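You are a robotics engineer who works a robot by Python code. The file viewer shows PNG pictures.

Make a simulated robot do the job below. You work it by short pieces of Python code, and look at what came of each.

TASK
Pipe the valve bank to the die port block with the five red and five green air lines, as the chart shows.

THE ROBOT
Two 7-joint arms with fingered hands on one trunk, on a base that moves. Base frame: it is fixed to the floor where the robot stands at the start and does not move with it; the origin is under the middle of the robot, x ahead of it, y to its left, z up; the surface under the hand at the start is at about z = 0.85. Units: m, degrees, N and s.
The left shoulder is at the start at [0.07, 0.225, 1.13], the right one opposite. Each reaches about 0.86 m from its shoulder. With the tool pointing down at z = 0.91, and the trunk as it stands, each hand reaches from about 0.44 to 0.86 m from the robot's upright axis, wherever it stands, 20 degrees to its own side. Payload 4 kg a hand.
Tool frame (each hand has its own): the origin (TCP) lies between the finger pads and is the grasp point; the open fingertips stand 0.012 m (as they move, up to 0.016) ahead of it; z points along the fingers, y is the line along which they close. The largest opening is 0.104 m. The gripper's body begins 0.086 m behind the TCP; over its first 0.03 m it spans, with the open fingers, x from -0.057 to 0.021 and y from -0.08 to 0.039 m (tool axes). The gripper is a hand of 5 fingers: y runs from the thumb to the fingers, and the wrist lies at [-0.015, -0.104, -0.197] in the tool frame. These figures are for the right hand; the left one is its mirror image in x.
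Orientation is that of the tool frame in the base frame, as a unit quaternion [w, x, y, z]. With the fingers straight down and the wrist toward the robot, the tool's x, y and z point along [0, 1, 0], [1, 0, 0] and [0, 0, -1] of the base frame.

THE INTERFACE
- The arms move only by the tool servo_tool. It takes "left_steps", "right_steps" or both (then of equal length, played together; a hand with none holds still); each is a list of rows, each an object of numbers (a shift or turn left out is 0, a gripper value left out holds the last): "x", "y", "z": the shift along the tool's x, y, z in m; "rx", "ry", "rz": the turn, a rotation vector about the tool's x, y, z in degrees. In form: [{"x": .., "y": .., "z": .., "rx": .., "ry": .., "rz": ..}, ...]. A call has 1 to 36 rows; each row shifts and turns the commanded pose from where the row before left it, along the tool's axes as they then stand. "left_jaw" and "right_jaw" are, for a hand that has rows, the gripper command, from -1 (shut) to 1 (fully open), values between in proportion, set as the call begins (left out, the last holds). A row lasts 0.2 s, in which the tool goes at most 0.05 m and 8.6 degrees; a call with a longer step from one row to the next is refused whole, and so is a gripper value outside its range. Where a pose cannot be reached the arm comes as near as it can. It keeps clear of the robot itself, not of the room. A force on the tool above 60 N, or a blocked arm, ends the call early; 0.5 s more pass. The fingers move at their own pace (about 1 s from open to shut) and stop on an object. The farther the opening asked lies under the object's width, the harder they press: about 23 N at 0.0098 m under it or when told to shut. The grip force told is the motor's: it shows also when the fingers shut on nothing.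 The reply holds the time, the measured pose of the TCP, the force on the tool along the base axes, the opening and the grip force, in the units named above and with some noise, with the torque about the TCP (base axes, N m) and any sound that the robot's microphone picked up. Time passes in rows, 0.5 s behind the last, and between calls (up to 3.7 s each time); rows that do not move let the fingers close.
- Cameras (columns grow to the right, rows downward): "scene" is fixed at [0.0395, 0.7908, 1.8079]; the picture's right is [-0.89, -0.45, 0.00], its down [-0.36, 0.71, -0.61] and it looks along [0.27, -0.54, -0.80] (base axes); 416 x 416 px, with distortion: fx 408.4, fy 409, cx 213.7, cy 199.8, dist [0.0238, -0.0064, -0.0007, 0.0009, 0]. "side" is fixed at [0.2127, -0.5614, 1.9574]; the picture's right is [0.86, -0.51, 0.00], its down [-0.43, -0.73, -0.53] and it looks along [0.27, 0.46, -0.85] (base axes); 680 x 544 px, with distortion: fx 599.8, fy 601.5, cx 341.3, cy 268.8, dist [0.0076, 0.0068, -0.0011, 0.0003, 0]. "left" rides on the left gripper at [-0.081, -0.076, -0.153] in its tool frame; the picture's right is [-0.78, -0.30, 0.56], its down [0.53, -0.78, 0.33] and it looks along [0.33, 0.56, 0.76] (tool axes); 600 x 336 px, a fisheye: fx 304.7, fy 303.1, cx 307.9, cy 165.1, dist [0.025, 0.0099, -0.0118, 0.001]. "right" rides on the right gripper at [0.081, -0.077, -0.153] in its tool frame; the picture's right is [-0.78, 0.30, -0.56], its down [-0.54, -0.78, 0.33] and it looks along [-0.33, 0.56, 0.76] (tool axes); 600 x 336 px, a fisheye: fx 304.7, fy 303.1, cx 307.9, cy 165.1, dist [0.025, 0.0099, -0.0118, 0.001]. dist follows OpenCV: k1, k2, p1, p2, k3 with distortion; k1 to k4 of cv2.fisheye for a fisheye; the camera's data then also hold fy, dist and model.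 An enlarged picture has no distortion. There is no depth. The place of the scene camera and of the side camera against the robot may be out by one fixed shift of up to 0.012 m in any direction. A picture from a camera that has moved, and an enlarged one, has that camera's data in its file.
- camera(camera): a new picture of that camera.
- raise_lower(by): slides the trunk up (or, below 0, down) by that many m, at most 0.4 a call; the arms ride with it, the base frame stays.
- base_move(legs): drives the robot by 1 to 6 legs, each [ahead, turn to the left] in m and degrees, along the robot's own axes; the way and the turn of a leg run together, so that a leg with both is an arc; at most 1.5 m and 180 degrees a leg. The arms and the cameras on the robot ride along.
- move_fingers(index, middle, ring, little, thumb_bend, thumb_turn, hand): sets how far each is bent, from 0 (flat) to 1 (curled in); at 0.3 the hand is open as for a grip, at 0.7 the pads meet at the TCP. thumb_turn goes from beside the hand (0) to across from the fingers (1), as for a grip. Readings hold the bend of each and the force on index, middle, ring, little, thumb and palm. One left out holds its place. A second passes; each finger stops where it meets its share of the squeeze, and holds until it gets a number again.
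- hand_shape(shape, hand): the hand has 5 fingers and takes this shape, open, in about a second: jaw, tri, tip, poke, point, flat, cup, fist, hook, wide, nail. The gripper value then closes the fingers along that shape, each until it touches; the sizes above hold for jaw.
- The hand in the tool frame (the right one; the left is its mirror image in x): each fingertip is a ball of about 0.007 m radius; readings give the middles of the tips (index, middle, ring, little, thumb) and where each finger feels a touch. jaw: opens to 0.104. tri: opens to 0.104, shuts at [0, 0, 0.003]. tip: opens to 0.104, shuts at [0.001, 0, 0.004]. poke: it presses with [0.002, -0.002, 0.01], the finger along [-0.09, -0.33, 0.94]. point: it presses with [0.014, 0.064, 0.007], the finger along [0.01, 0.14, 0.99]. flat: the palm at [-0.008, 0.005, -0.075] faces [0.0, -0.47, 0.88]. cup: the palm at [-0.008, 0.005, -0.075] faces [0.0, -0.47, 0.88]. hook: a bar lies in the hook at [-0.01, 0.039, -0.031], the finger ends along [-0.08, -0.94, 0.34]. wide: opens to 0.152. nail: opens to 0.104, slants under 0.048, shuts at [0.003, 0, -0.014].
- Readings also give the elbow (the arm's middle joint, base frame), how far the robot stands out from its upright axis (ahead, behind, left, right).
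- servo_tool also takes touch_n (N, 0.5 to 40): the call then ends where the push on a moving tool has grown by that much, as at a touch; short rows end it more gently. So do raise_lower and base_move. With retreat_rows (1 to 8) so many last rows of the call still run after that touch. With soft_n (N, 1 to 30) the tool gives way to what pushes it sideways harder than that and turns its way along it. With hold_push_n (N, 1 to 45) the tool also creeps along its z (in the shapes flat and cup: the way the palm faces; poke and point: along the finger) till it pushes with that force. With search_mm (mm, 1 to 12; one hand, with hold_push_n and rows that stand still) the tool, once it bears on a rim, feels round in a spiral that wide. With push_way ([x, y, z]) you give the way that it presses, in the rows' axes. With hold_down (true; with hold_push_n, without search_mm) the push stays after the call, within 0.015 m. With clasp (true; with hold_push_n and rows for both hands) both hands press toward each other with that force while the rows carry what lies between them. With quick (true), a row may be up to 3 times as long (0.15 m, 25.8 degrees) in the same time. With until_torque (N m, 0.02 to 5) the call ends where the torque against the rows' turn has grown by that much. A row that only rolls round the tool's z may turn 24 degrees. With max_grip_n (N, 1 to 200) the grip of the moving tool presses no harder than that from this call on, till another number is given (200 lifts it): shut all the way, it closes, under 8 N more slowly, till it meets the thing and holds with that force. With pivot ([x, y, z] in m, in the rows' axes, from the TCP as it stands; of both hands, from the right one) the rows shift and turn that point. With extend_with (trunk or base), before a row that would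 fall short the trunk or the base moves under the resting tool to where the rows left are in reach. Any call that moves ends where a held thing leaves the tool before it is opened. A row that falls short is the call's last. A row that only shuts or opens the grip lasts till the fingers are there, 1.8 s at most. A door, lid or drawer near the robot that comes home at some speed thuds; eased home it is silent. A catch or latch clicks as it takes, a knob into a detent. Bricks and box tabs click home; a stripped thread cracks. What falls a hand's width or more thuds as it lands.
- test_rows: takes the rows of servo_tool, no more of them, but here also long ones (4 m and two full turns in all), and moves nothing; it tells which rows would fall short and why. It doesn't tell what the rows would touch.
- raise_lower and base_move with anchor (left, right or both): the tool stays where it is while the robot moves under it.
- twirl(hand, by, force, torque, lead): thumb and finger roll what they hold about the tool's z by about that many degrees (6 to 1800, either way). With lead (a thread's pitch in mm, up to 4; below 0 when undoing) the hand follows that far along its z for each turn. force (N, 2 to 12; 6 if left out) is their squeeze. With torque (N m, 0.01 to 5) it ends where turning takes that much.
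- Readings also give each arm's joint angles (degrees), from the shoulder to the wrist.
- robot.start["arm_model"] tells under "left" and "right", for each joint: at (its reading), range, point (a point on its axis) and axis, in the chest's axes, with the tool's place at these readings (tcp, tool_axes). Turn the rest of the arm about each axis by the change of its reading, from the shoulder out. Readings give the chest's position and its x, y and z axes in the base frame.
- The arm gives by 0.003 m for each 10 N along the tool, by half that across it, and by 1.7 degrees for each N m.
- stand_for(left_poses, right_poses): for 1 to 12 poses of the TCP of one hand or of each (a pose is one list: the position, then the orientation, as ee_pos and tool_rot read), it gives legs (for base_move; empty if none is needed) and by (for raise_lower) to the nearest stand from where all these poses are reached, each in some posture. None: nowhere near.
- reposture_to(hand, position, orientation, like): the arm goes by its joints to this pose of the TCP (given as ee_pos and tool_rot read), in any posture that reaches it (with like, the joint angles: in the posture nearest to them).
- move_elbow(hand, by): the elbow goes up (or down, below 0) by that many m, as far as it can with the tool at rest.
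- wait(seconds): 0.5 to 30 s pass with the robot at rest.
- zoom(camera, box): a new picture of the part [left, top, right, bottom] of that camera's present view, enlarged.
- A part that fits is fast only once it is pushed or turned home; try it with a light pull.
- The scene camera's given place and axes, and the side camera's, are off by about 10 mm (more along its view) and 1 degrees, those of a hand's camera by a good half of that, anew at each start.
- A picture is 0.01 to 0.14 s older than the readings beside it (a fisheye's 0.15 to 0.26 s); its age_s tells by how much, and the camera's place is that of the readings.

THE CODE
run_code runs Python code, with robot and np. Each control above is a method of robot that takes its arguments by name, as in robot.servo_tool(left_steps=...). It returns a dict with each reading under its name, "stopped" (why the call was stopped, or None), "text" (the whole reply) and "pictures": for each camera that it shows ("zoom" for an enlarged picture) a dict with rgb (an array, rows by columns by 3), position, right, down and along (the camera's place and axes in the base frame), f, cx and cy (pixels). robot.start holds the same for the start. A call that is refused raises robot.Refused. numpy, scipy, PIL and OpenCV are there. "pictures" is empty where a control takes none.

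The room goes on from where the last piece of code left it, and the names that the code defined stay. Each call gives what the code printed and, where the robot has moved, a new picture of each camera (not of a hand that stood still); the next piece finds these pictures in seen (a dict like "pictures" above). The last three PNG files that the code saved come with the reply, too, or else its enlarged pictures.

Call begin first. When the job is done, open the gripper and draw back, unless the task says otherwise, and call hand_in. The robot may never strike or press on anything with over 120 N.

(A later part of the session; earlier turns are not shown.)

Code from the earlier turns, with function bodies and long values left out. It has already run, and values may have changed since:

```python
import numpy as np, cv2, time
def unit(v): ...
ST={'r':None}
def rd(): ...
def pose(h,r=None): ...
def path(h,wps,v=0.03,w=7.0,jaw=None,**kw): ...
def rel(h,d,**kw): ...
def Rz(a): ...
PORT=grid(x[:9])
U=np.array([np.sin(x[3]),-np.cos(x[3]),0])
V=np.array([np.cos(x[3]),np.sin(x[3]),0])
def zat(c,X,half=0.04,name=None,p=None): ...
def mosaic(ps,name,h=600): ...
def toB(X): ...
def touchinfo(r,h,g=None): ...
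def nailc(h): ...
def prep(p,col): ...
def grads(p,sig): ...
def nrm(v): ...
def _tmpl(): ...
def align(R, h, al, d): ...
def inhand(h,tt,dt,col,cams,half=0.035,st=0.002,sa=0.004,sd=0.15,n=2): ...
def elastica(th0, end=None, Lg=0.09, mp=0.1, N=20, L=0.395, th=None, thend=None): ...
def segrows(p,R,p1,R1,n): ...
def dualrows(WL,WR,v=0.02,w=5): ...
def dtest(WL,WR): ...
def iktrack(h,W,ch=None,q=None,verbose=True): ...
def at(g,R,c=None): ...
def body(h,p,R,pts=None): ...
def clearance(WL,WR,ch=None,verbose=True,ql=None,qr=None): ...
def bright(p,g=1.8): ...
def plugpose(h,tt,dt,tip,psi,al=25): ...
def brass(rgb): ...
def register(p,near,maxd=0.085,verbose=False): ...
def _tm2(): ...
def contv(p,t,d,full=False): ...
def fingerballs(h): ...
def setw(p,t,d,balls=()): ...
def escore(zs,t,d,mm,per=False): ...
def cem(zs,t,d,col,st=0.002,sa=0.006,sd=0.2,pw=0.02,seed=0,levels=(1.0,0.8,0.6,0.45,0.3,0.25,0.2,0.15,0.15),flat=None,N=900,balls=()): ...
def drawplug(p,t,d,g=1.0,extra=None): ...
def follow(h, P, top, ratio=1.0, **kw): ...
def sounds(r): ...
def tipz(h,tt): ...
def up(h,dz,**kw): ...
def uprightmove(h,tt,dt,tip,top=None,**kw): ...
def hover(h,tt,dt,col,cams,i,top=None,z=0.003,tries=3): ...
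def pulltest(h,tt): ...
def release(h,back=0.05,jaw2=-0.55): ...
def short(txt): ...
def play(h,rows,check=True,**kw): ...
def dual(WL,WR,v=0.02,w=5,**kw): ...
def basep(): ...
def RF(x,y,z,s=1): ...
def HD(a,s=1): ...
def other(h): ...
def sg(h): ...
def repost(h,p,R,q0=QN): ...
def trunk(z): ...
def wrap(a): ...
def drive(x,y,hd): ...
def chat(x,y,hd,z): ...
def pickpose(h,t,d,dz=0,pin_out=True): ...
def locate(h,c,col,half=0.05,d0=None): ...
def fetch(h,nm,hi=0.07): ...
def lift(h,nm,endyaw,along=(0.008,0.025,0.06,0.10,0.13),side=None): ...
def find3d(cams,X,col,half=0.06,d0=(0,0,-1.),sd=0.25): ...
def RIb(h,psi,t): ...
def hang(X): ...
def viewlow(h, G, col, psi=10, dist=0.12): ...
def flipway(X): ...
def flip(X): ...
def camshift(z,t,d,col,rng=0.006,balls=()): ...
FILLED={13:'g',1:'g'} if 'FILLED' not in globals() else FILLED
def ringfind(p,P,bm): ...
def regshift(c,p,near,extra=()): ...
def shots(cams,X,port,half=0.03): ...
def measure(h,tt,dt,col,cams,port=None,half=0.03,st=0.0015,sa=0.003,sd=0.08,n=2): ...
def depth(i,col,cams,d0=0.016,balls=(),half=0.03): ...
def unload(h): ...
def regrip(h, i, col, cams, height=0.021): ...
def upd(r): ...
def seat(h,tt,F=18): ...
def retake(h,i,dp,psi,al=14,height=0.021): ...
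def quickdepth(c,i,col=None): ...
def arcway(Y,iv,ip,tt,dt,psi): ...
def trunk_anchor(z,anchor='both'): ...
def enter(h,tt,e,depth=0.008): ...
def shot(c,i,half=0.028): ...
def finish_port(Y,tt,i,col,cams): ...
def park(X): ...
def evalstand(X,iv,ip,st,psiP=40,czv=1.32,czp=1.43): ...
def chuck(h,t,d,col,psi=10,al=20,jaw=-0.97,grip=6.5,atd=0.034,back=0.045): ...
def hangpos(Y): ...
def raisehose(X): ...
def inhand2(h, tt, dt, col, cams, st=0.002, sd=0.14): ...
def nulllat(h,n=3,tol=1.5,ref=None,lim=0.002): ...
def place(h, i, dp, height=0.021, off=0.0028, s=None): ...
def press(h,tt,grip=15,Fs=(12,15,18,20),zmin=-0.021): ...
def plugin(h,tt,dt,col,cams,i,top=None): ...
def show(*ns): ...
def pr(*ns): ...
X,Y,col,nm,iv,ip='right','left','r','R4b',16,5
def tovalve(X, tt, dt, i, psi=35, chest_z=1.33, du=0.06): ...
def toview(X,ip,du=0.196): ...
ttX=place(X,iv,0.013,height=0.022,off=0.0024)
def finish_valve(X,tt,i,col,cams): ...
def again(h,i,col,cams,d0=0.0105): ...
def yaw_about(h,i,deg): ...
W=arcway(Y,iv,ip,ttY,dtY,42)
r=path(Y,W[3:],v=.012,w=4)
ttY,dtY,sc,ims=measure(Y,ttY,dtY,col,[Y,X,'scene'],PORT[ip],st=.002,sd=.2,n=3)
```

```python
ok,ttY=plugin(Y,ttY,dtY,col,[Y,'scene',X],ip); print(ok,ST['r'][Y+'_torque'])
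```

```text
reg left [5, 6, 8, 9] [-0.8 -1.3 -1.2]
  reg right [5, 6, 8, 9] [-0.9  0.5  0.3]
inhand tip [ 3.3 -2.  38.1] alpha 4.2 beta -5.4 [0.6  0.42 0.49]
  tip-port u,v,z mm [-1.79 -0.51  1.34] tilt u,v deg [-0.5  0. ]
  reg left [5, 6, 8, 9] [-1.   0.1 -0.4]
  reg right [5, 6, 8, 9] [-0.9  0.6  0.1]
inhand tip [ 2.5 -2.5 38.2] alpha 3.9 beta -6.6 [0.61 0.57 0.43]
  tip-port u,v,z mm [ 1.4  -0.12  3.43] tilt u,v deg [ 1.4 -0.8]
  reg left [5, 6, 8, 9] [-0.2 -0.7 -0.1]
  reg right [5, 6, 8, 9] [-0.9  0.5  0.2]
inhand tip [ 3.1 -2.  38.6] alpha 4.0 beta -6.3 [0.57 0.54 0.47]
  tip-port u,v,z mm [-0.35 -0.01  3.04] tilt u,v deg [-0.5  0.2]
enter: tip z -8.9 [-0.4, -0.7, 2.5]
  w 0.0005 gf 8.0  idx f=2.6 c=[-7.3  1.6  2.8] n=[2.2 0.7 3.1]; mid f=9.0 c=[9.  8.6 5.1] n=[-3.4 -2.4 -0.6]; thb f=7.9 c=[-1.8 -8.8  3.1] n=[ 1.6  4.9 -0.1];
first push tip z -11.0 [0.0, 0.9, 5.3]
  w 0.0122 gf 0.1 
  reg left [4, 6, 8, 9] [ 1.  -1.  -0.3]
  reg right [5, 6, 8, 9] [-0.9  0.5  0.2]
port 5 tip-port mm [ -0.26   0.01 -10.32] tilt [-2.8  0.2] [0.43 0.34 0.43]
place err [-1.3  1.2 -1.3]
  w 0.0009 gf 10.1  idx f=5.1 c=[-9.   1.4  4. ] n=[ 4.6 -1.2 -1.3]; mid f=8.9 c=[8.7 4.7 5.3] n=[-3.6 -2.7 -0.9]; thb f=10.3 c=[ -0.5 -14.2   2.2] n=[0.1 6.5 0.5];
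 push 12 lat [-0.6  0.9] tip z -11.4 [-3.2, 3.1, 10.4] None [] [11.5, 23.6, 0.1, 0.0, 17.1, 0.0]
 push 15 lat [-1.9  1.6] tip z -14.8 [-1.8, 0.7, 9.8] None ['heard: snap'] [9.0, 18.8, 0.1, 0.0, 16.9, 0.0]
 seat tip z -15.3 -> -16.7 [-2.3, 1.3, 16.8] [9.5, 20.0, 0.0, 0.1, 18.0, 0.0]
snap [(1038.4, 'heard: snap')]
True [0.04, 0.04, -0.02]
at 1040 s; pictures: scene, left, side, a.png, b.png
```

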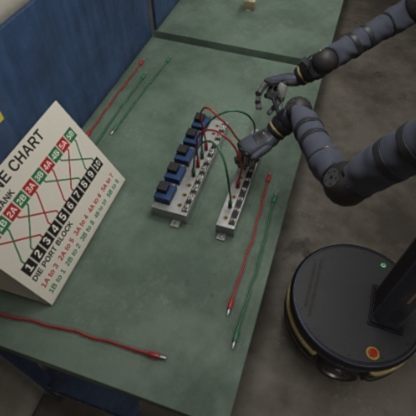

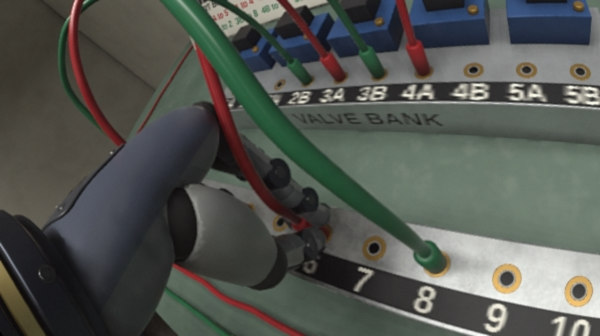

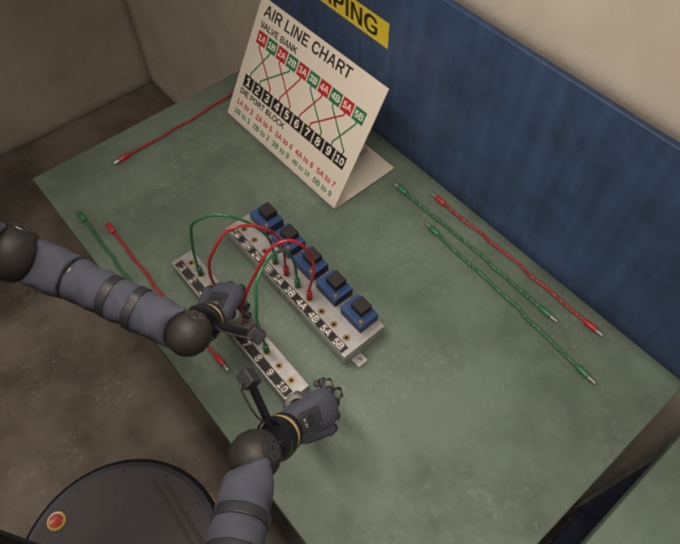

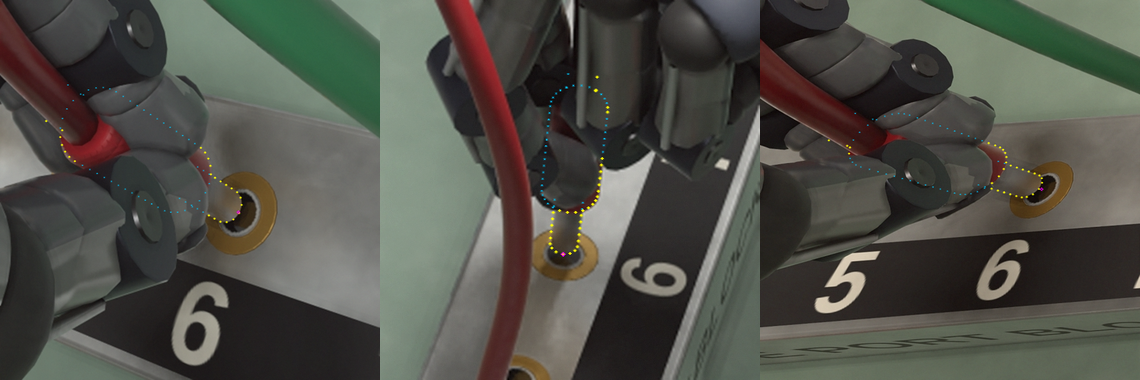

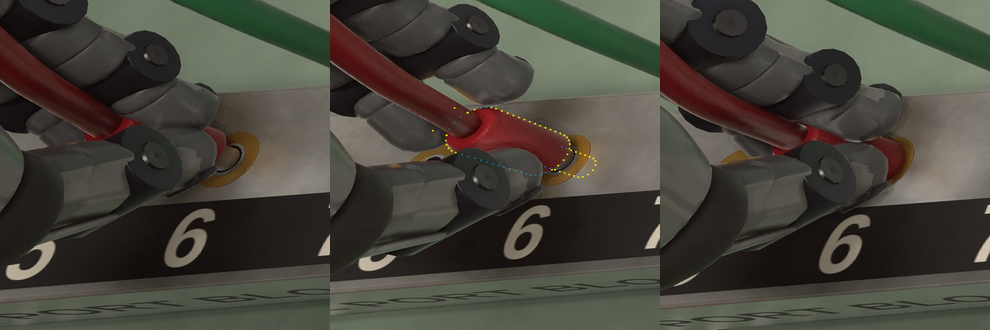

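```python
finish_port(Y,ttY,ip,col,[X,'side'])
dp,ims=depth(ip,col,[X,'side','scene']); mosaic(ims,'a.png',350)
```

```text
pull: Fz -3.3 tip z -15.4 []
  w 0.0112 gf 0.0  thb f=0.4 c=[ -0.1 -13.2   3.6] n=[-1.9  6.7  0.6];
  w 0.0227 gf 0.1 
  w 0.0227 gf 0.1 
depth port 5 right 16.8 mm score 0.33
depth port 5 side 17.0 mm score 0.31
  reg right [4, 6, 8, 9] [ 0.2 -1.5 -0.1]
port 5 tip-port mm [ -2.77   1.04 -16.26] tilt [-4.9  1. ] [0.46 0.55 0.46]
at 1059 s; pictures: scene, left, side, a.png
```

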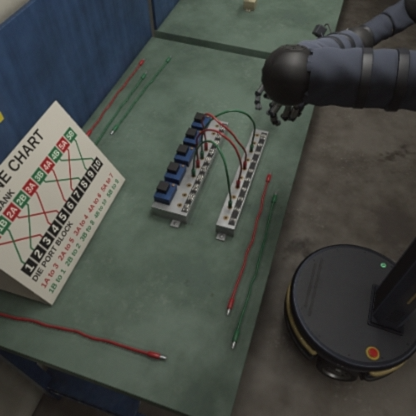

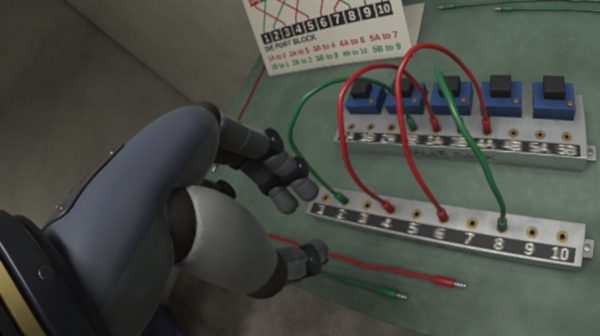

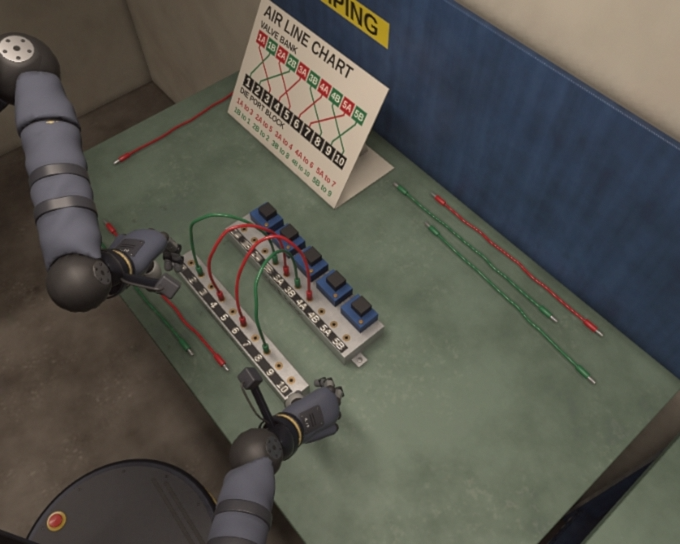

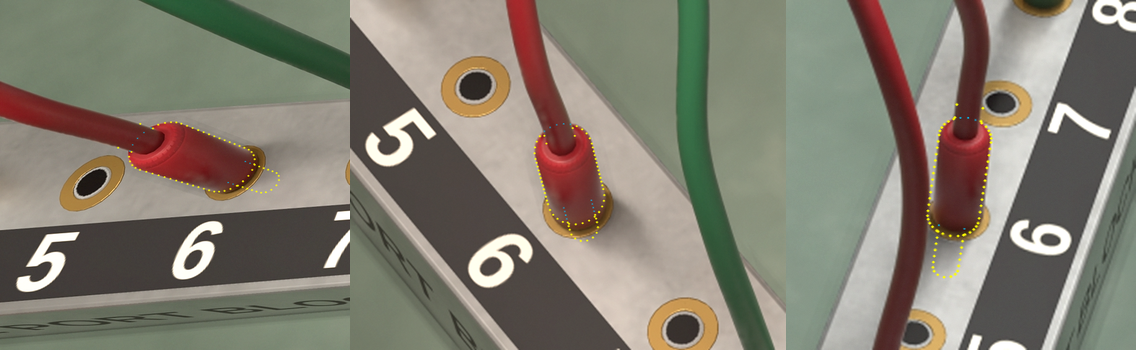

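```python
X,Y,col,nm,iv,ip='right','left','g','G4b',17,9
park(X); drive(0.03,-0.2,25); trunk(1.17)
ok=fetch(X,nm); print(ok); show(ST['r'],X)
```

```text
park right [62.2, 67.3, -52.4, 119.6, 62.0, -76.6, 49.8]
repost left None [93.8, 63.9, -64.4, 127.5, 49.0, -74.2, -14.8]
park left [93.8, 63.9, -64.4, 127.5, 49.0, -74.2, -14.8]
legs [[0.0, -33.382], [0.222, 0.0], [0.0, 50.482]]
None [0.0286, -0.1998, 24.8] []
flat plug [0.7081 0.4451 0.8568] heading -83.3 [0.61]
vs side cam mm [0.7 1.8 0. ]
  w 0.0264 gf 0.2 
  w 0.0062 gf 5.2  idx f=4.6 c=[  3.8   8.9 -13.2] n=[-0.4 -5.   0.4]; thb f=4.5 c=[  2.2 -13.7 -14.9] n=[0.3 5.4 1.5];
True
None pos [0.8519, -0.4019, 0.8604] q [0.001, 0.664, 0.748, 0.0] F [-0.4, -0.4, 0.0] w 0.0062 gf 5.2 J [58.5, 55.4, -54.9, 60.3, 57.7, -53.6, 22.2] elb [0.4627, -0.5387, 1.0707]
at 1093 s; pictures: scene, right, left, side, pick.png
```

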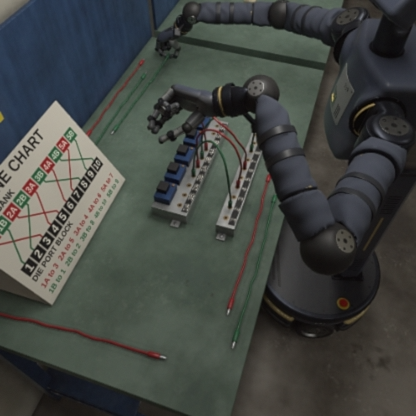

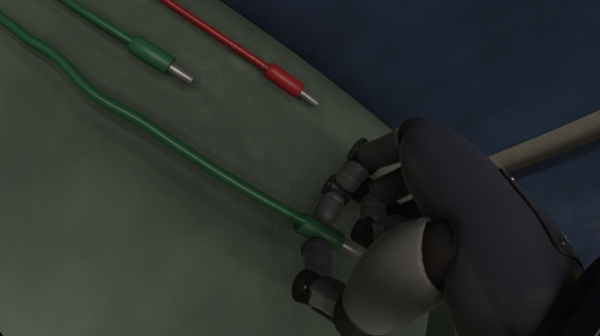

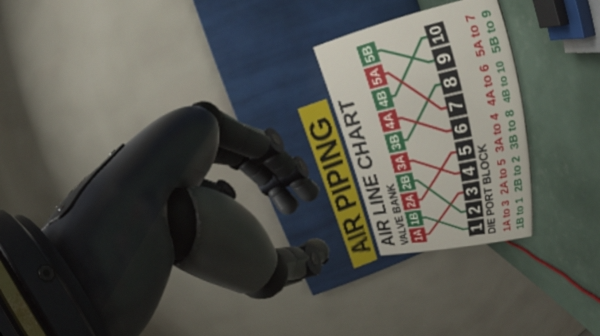

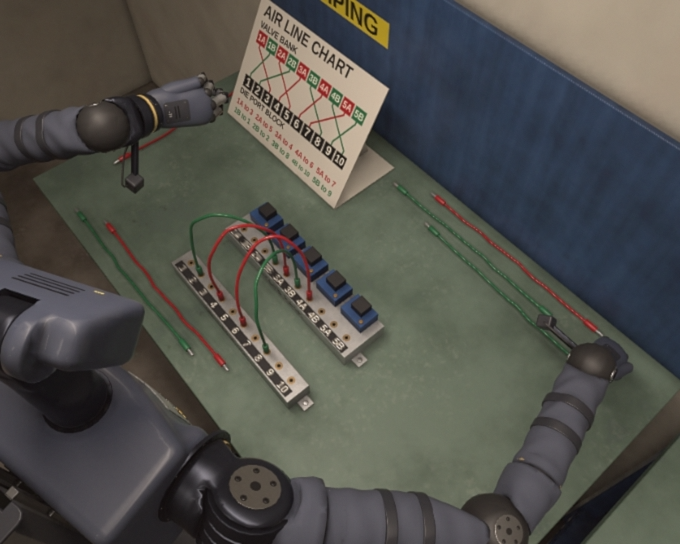

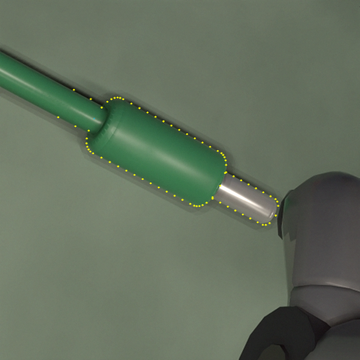

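```python
ok=lift(X,nm,-38,along=(0.008,0.03,0.08,0.14,0.2),side=(-0.06,-0.01,0)); assert ok
raisehose(X); drive(-0.16,-0.16,10); touchinfo(ST['r'],X)
G=pose(X)[0]+pose(X)[1]@nailc(X)-[0,0,0.42]; print(G,toB(G))
t,d,sc,ims=viewlow(Y,G,col); mosaic(ims,'a.png',350); print(t-0.03*d-G)
```

```text
right off target by 3.1 mm 0.3 deg
  w 0.0066 gf 5.7  idx f=4.9 c=[  3.8   8.9 -13.2] n=[-1.  -4.7  1. ]; thb f=5.1 c=[  2.8 -13.4 -15.4] n=[-0.3  5.1  1.8];
  w 0.0054 gf 4.8  idx f=4.9 c=[  3.6   8.  -12.6] n=[-0.1 -3.8  1. ]; thb f=5.0 c=[  2.5 -13.1 -15.9] n=[-0.4  4.6  3.1];
legs [[0.0, -36.716], [-0.193, 0.0], [0.0, 21.916]]
None [-0.1565, -0.1632, 9.8] []
  w 0.005 gf 5.2  idx f=4.5 c=[  3.6   8.  -12.6] n=[-0.2 -4.9  1.3]; thb f=4.5 c=[  2.9 -14.2 -15.3] n=[-0.3  6.2  2.6];
[ 0.4515 -0.103   1.1302] [0.3195 0.1034 1.1302]
  left off target by 3.2 mm 0.3 deg
plug [0.3241 0.1086 1.0998] dir [ 0.0396 -0.0424 -0.9983] score [0.6  0.11 0.67] ['left', 'side', 'scene']
[ 0.0047 -0.0025 -0.0005]
at 1125 s; pictures: scene, right, left, side, a.png
```

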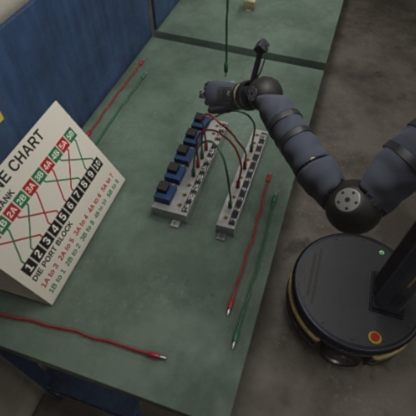

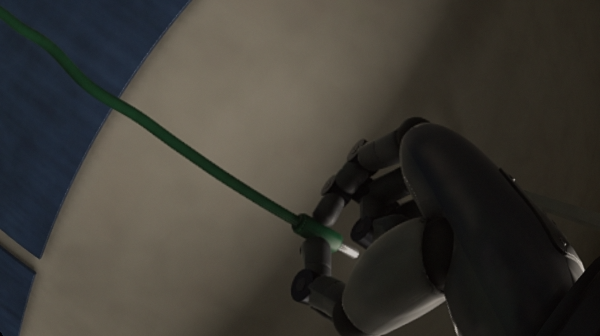

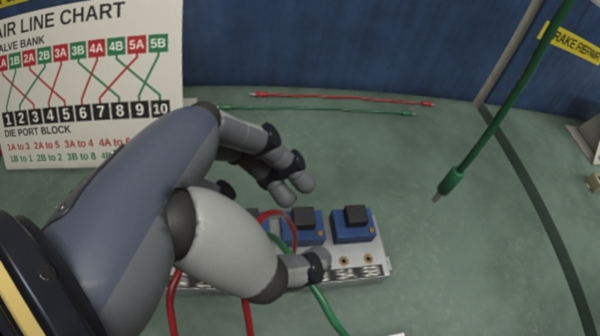

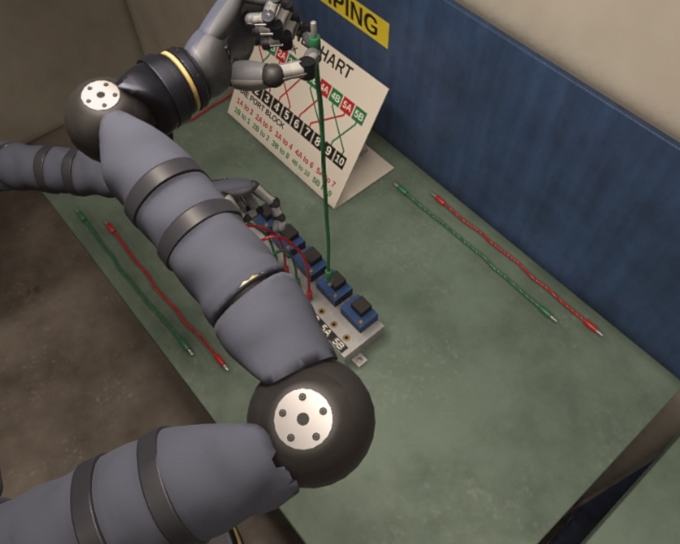

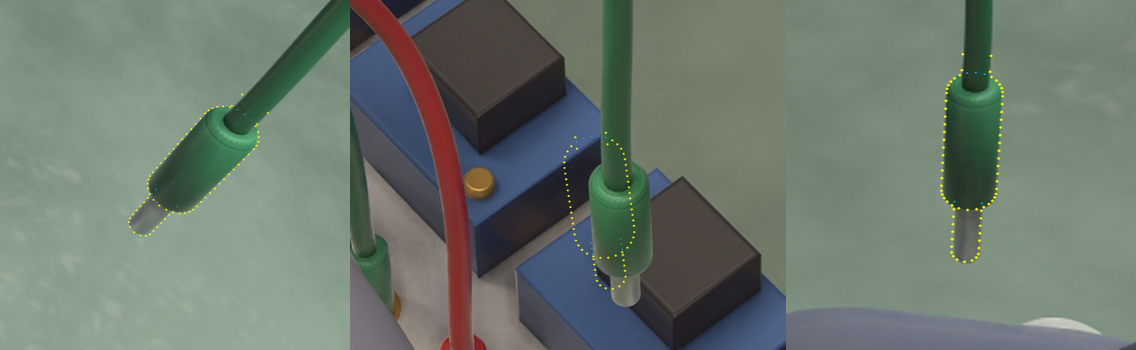

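```python
t,d,sc,ims=find3d(['side','scene'],G,col); mosaic(ims,'a.png',300); assert sc.min()>0.5
ttY,dtY=chuck(Y,t,d,col)
r=upd(robot.servo_tool(**{Y+'_steps':[{}]*3,Y+'_jaw':-0.97},max_grip_n=8)); touchinfo(r,Y)
```

```text
plug [0.3176 0.1064 1.1043] dir [ 0.0253 -0.0377 -0.999 ] score [0.14 0.68] ['side', 'scene']
Traceback (most recent call last):
  File "code116", line 1, in <module>
    t,d,sc,ims=find3d(['side','scene'],G,col); mosaic(ims,'a.png',300); assert sc.min()>0.5
                                                                               ^^^^^^^^^^^^
AssertionError
at 1125 s; pictures: a.png
```

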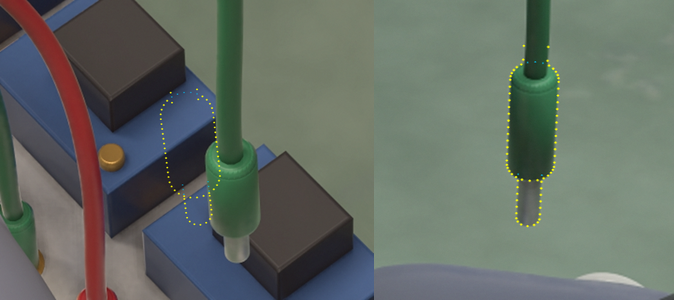

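```python
open('lib30.py','w').write('''
def find2(t,d,col,cams=('side','scene'),st=0.005):
    zs=[zat(c,t-0.018*d,0.04) for c in cams]
    res=[cem(zs,t,d,col,st=st,sa=0.005,sd=0.08,seed=k,pw=0.01,levels=(1.5,1.2,1.0,0.8,0.6,0.45,0.3,0.25,0.2,0.15)) for k in range(4)]
    t,d,sc=max(res,key=lambda r:r[2].sum()); print('plug',toB(t),'dir',d,'score',sc,[round(r[2].sum(),2) for r in res])
    return t,d,sc,[drawplug(z,t,d) for z in zs]
'''); exec(open('lib30.py').read())
t,d,sc,ims=find2(G-[0,0,0.032],np.array([0,0,-1.]),col); mosaic(ims,'a.png',300); assert sc.min()>0.5
ttY,dtY=chuck(Y,t,d,col)
r=upd(robot.servo_tool(**{Y+'_steps':[{}]*3,Y+'_jaw':-0.97},max_grip_n=8)); touchinfo(r,Y)
```

```text
plug [0.3279 0.1094 1.0964] dir [ 0.014  -0.0081 -0.9999] score [0.66 0.69] [np.float64(1.35), np.float64(1.35), np.float64(1.35), np.float64(1.35)]
  left off target by 3.0 mm 0.3 deg
own-camera shift [-2.3  3.1 -0.1] [0.59] move [-2.6  3.1 -1.1]
  w 0.0031 gf 4.5  idx f=1.8 c=[-8.5  7.1  3.6] n=[ 4.2 -3.5 -0.9]; mid f=3.1 c=[9.7 8.4 4.2] n=[-4.4 -4.4  1.3]; thb f=4.5 c=[  0.5 -11.8   3.1] n=[0.9 6.3 0.2];
  w 0.0031 gf 6.3  idx f=2.0 c=[-8.7  6.2  3.7] n=[ 3.8 -2.2 -0.4]; mid f=3.7 c=[7.8 8.1 3.9] n=[-3.2 -3.7  0.8]; thb f=5.3 c=[  0.5 -11.8   3.1] n=[-0.8  6.1  0. ];
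at 1136 s; pictures: scene, left, side, a.png, chuck.png
```

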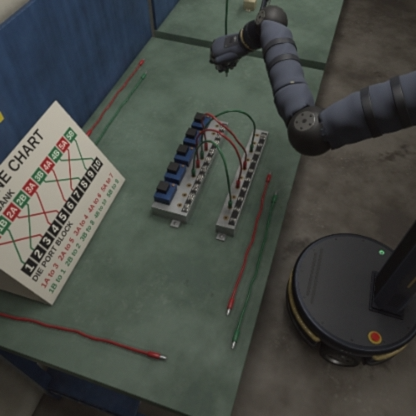

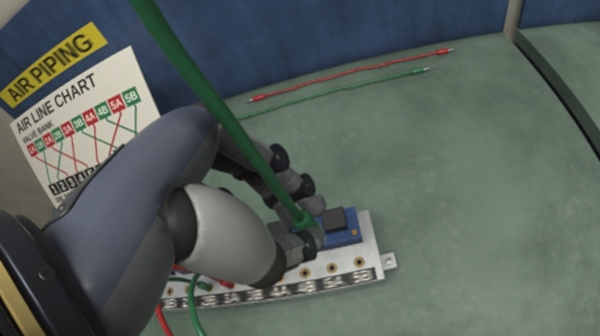

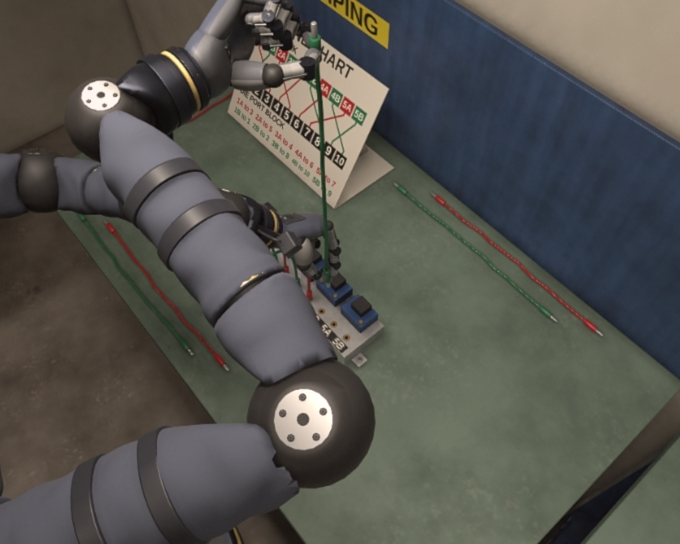

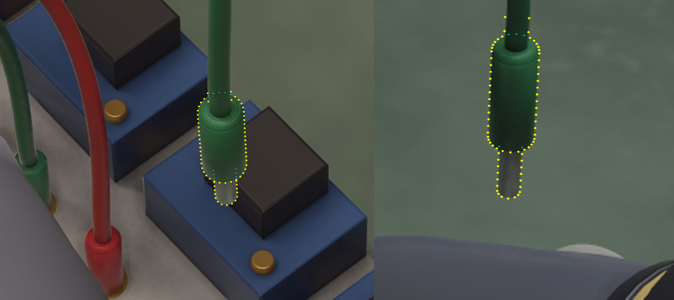

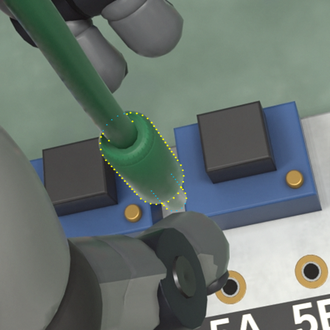

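```python
flip(X)
t,d,sc,ims=viewlow(X,hangpos(Y),col); mosaic(ims,'b.png',300); touchinfo(ST['r'],Y)
t,d,sc,ims=find2(t,d,col); mosaic(ims,'a.png',300)
```

```text
w 0.0009 gf 7.9  idx f=4.3 c=[-8.7  6.2  3.7] n=[ 2.3 -2.3 -1.2]; mid f=6.5 c=[8.2 7.7 4.7] n=[-3.5 -2.9  1.6]; thb f=8.0 c=[ -1.3 -11.1   3.6] n=[ 1.2  6.3 -0.6];
  w 0.005 gf 4.3  idx f=4.6 c=[  4.2   8.1 -14.2] n=[-1.6 -5.6  3.8]; thb f=4.6 c=[  3.4 -12.4 -15.3] n=[-2.   4.3  4.2];
  w 0.0009 gf 8.4  idx f=4.2 c=[-8.7  6.2  3.7] n=[ 2.7 -2.1 -2.1]; mid f=6.6 c=[8.2 7.7 4.7] n=[-2.9 -2.8  1.2]; thb f=7.8 c=[ -1.3 -11.1   3.6] n=[ 0.9  6.4 -0.1];
  w 0.0049 gf 4.5  idx f=5.6 c=[  4.    7.4 -13.3] n=[-2.5 -4.3  4.3]; thb f=6.3 c=[  3.4 -12.4 -15.3] n=[-2.9  4.8  6.2];
  w 0.0009 gf 7.5  idx f=5.0 c=[-10.5   5.9   4.5] n=[ 4.4 -1.6 -2.7]; mid f=7.0 c=[8.1 6.7 5.2] n=[-2.6 -2.6  0.2]; thb f=7.7 c=[ -1.3 -11.1   3.6] n=[ 1.4  6.1 -0.4];
plug [0.274  0.0809 1.1211] dir [-0.0104 -0.0528 -0.9986] score [0.63 0.58 0.6 ] ['right', 'side', 'scene']
  w 0.0004 gf 8.2  idx f=4.5 c=[-9.1  6.4  4.1] n=[ 3.4 -2.9 -1.5]; mid f=6.4 c=[9.1 7.3 5.1] n=[-2.5 -3.  -0.3]; thb f=7.8 c=[-0.1 -9.4  2.7] n=[0.3 4.  1.3];
plug [0.2739 0.0808 1.1209] dir [-0.0095 -0.0566 -0.9984] score [0.58 0.67] [np.float64(1.25), np.float64(1.25), np.float64(1.24), np.float64(1.24)]
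at 1156 s; pictures: scene, right, left, side, b.png, a.png
```

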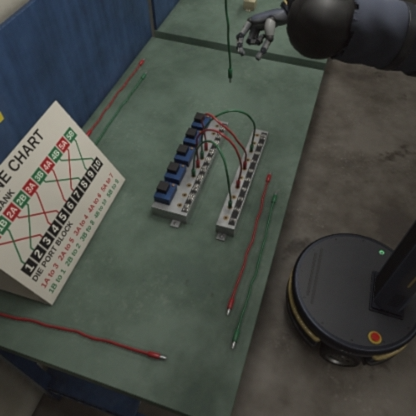

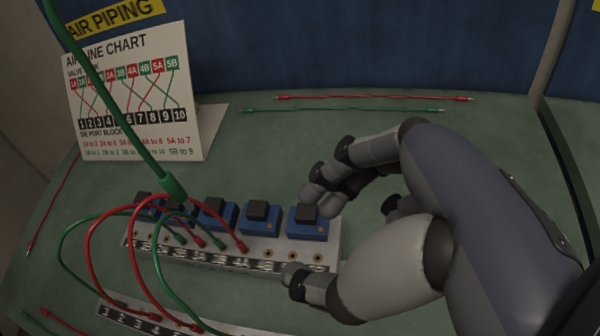

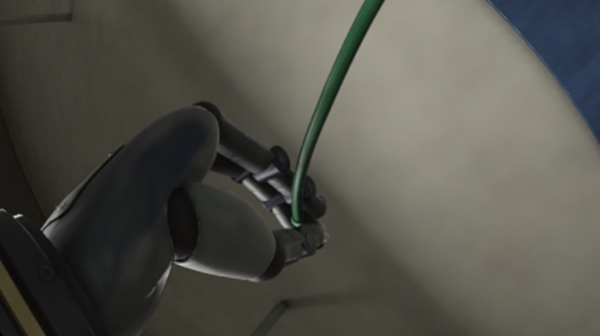

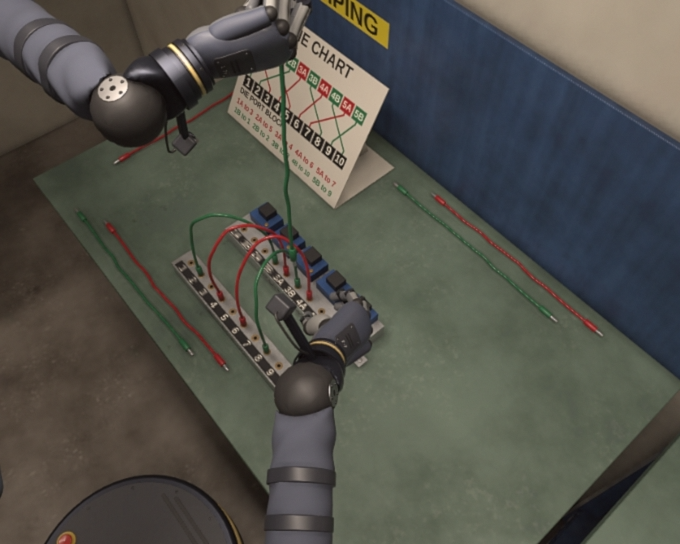

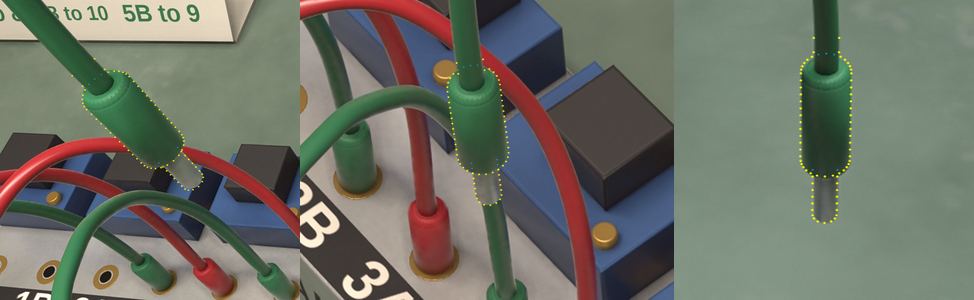

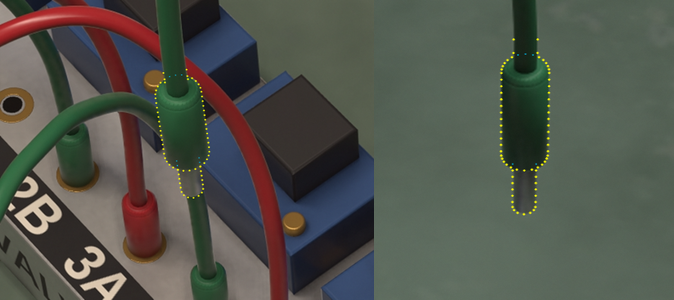

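```python
ttX,dtX=chuck(X,t,d,col)
ttX,dtX,sc,ims=inhand2(X,ttX,dtX,col,[X,'scene']); mosaic(ims,'b.png',300)
tovalve(X,ttX,dtX,iv,psi=36,chest_z=1.32,du=0.11)
ttX,dtX,sc,ims=measure(X,ttX,dtX,col,[X,'scene'],PORT[iv],st=.002,n=3); mosaic(ims,'a.png',380)
```

```text
own-camera shift [ 1.3 -3.6  0.2] [0.6] move [ 0.5 -1.3  0.5]
  w 0.0023 gf 4.7  idx f=4.2 c=[10.3  9.7  4.7] n=[-3.9 -5.  -0.1]; mid f=1.9 c=[-8.1  7.3  4.7] n=[ 3.2 -3.5  4. ]; thb f=4.9 c=[  0.3 -11.4   2.9] n=[0.7 5.9 1.1];
  reg right [17, 18] [-0.3 -0.6  0.1]
inhand tip [-7.8 -1.2 37.5] alpha -16.2 beta -2.2 [0.63 0.64]
  w 0.0013 gf 6.8  idx f=6.0 c=[8.4 7.8 5.2] n=[-2.4 -2.8 -1.2]; mid f=1.2 c=[-9.   7.1  4.5] n=[ 4.8 -3.2  2. ]; thb f=6.5 c=[ -1.  -11.1   3.8] n=[ 0.7  6.3 -1.4];
  w 0.0008 gf 8.4  idx f=6.7 c=[-9.3  5.9  4.2] n=[ 3.2 -2.   0. ]; mid f=7.8 c=[8.2 4.8 3. ] n=[-2.8 -1.9  1.3]; thb f=7.3 c=[ -0.9 -10.    3.1] n=[ 0.   6.  -0.4];
None pos [0.4703, -0.0472, 0.954] q [-0.057, 0.839, 0.526, 0.129] F [0.3, -0.4, 0.5] w 0.0013 gf 6.8 J [51.1, 6.0, -65.7, 75.3, 7.2, -84.3, 99.8] elb [0.2141, -0.3436, 1.1163]
  reg right [17] [ 0.8 -1.3  0.6]
inhand tip [-7.5  1.  39.2] alpha -13.0 beta 0.0 [0.57 0.45]
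  tip-port u,v,z mm [ 0.06  0.47 24.02] tilt u,v deg [-1.1  3.7]
at 1179 s; pictures: scene, right, left, side, chuck.png, b.png, a.png
```

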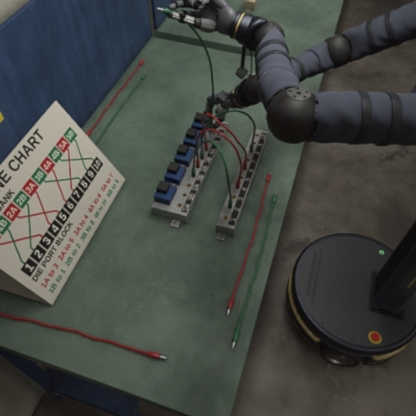

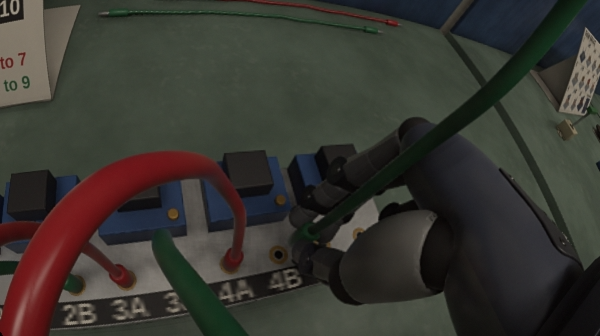

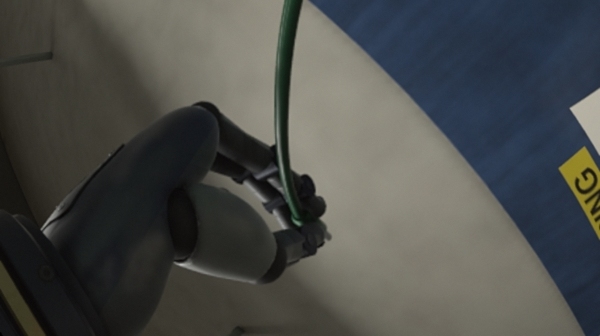

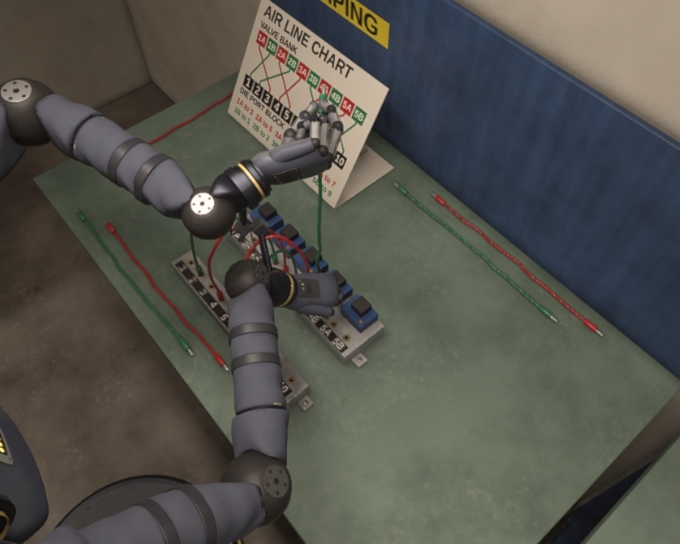

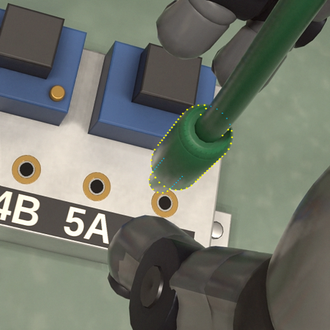

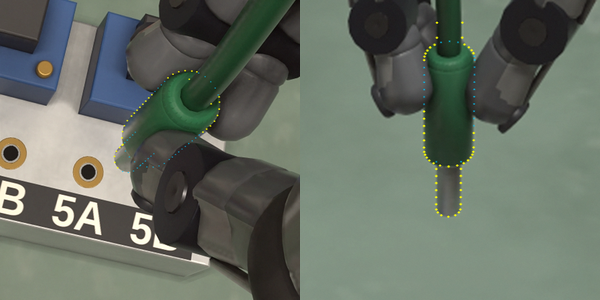

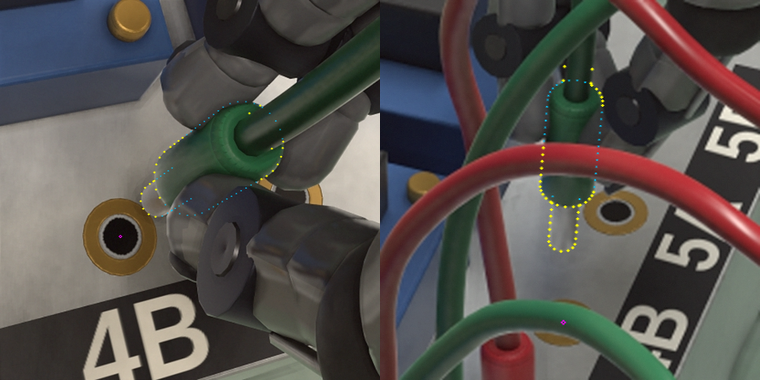

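```python
ttX,dtX,e,sc,ims=hover(X,ttX,dtX,col,[X,'scene'],iv,top=np.zeros(3),z=0.022,tries=1)
ok,ttX=plugin(X,ttX,dtX,col,[X,'scene'],iv,top=np.zeros(3)); print(ok,ST['r'][X+'_torque'])
```

```text
reg right [17, 19] [-0.4 -0.  -0.3]
inhand tip [-7.4 -0.2 37.8] alpha -12.9 beta -0.0 [0.59 0.44]
  tip-port u,v,z mm [-0.1   0.29 21.12] tilt u,v deg [-0.2 -0. ]
  reg right [17, 18] [ 0.4 -0.8  0.7]
inhand tip [-9.9  3.2 40.5] alpha -15.8 beta 4.5 [0.44 0.38]
  tip-port u,v,z mm [3.21 1.38 2.37] tilt u,v deg [4.8 2. ]
  reg right [17, 18] [ 0.7 -1.2  0.8]
inhand tip [-11.5   4.7  39.4] alpha -16.9 beta 6.5 [0.49 0.41]
  tip-port u,v,z mm [2.6  0.8  2.72] tilt u,v deg [2.4 1.2]
  reg right [18] [-0.6 -1.2  0.4]
inhand tip [-12.    5.5  39.5] alpha -17.4 beta 7.7 [0.44 0.4 ]
  tip-port u,v,z mm [1.26 0.31 2.35] tilt u,v deg [1.  0.5]
STOP: stopped in row 10 (right hand): the force on the tool changed by as much as was asked; the commanded pose now 
enter: tip z -2.8 [-0.5, 0.3, 1.6]
  w 0.0012 gf 6.6  idx f=7.0 c=[8.4 7.8 5.2] n=[-2.2 -2.6 -1.3]; mid f=1.7 c=[-7.8  6.7  4.1] n=[ 3.8 -3.3  2.7]; thb f=6.8 c=[ -0.3 -10.6   2.8] n=[0.8 4.9 1.3];
Traceback (most recent call last):
  File "code120", line 2, in <module>
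    ok,ttX=plugin(X,ttX,dtX,col,[X,'scene'],iv,top=np.zeros(3)); print(ok,ST['r'][X+'_torque'])
           ~~~~~~^^^^^^^^^^^^^^^^^^^^^^^^^^^^^^^^^^^^^^^^^^^^^^
AssertionError: not entered
at 1191 s; pictures: scene, right, left, side, a.png, b.png
```

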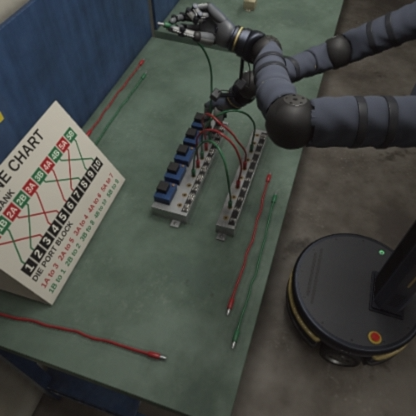

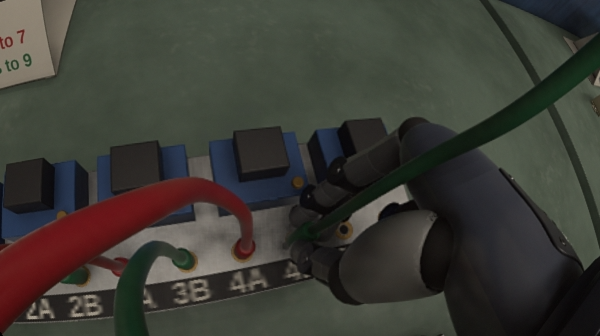

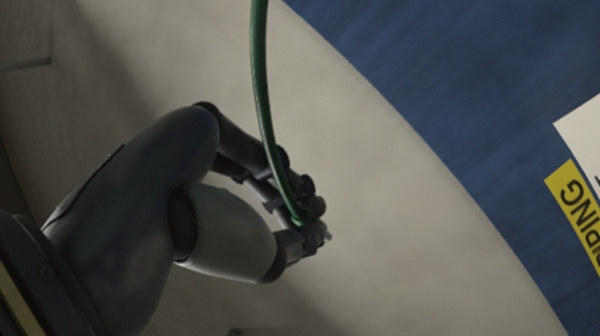

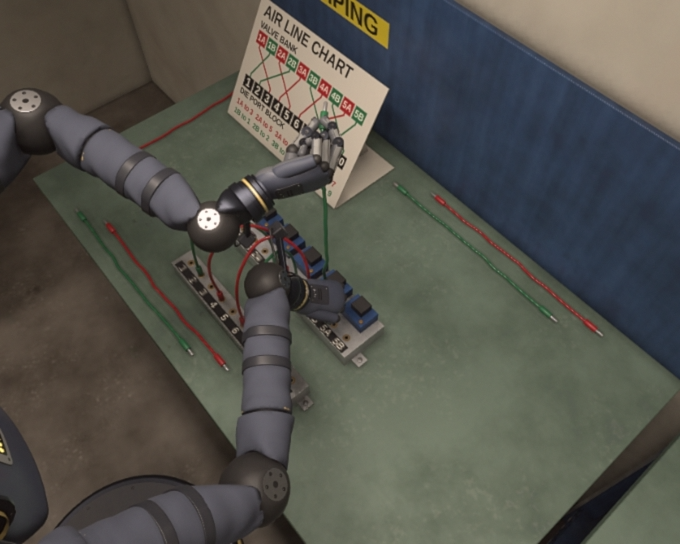

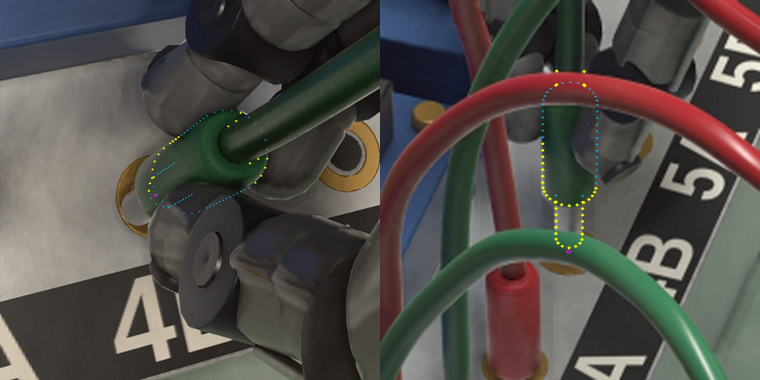

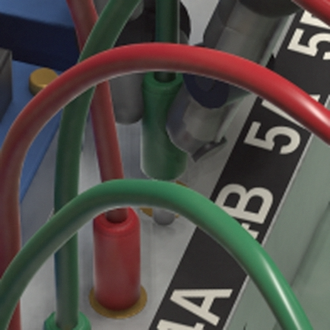

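```python
up(X,0.02,v=0.004)
def dirv(al,be): return unit([np.tan(np.radians(al)),np.tan(np.radians(be))/np.cos(np.radians(al)),1])
ttX=np.array([-7.4,-0.2,37.8])/1000; dtX=dirv(-12.9,0)
uprightmove(X,ttX,dtX,PORT[iv]+[0,0,0.021],None,v=0.006,w=3); rd(); rd()
ttX,dtX,sc,ims=measure(X,ttX,dtX,col,[X,'scene'],PORT[iv],st=.002,n=3); mosaic(ims,'a.png',450); touchinfo(ST['r'],X)
```

```text
reg right [17, 19] [-0.3 -0.5 -0.1]
inhand tip [-5.6  0.9 38.3] alpha -12.0 beta 0.1 [0.57 0.41]
  tip-port u,v,z mm [-0.13  1.33 20.98] tilt u,v deg [-0.6  0.7]
  w 0.0012 gf 6.7  idx f=7.0 c=[8.7 8.7 5.1] n=[-2.6 -3.5 -1.5]; mid f=1.3 c=[-9.3  6.7  3.8] n=[ 5.9 -2.6  3.8]; thb f=6.3 c=[ -1.1 -10.2   2.8] n=[0.8 5.4 0.4];
at 1194 s; pictures: scene, right, side, a.png
```

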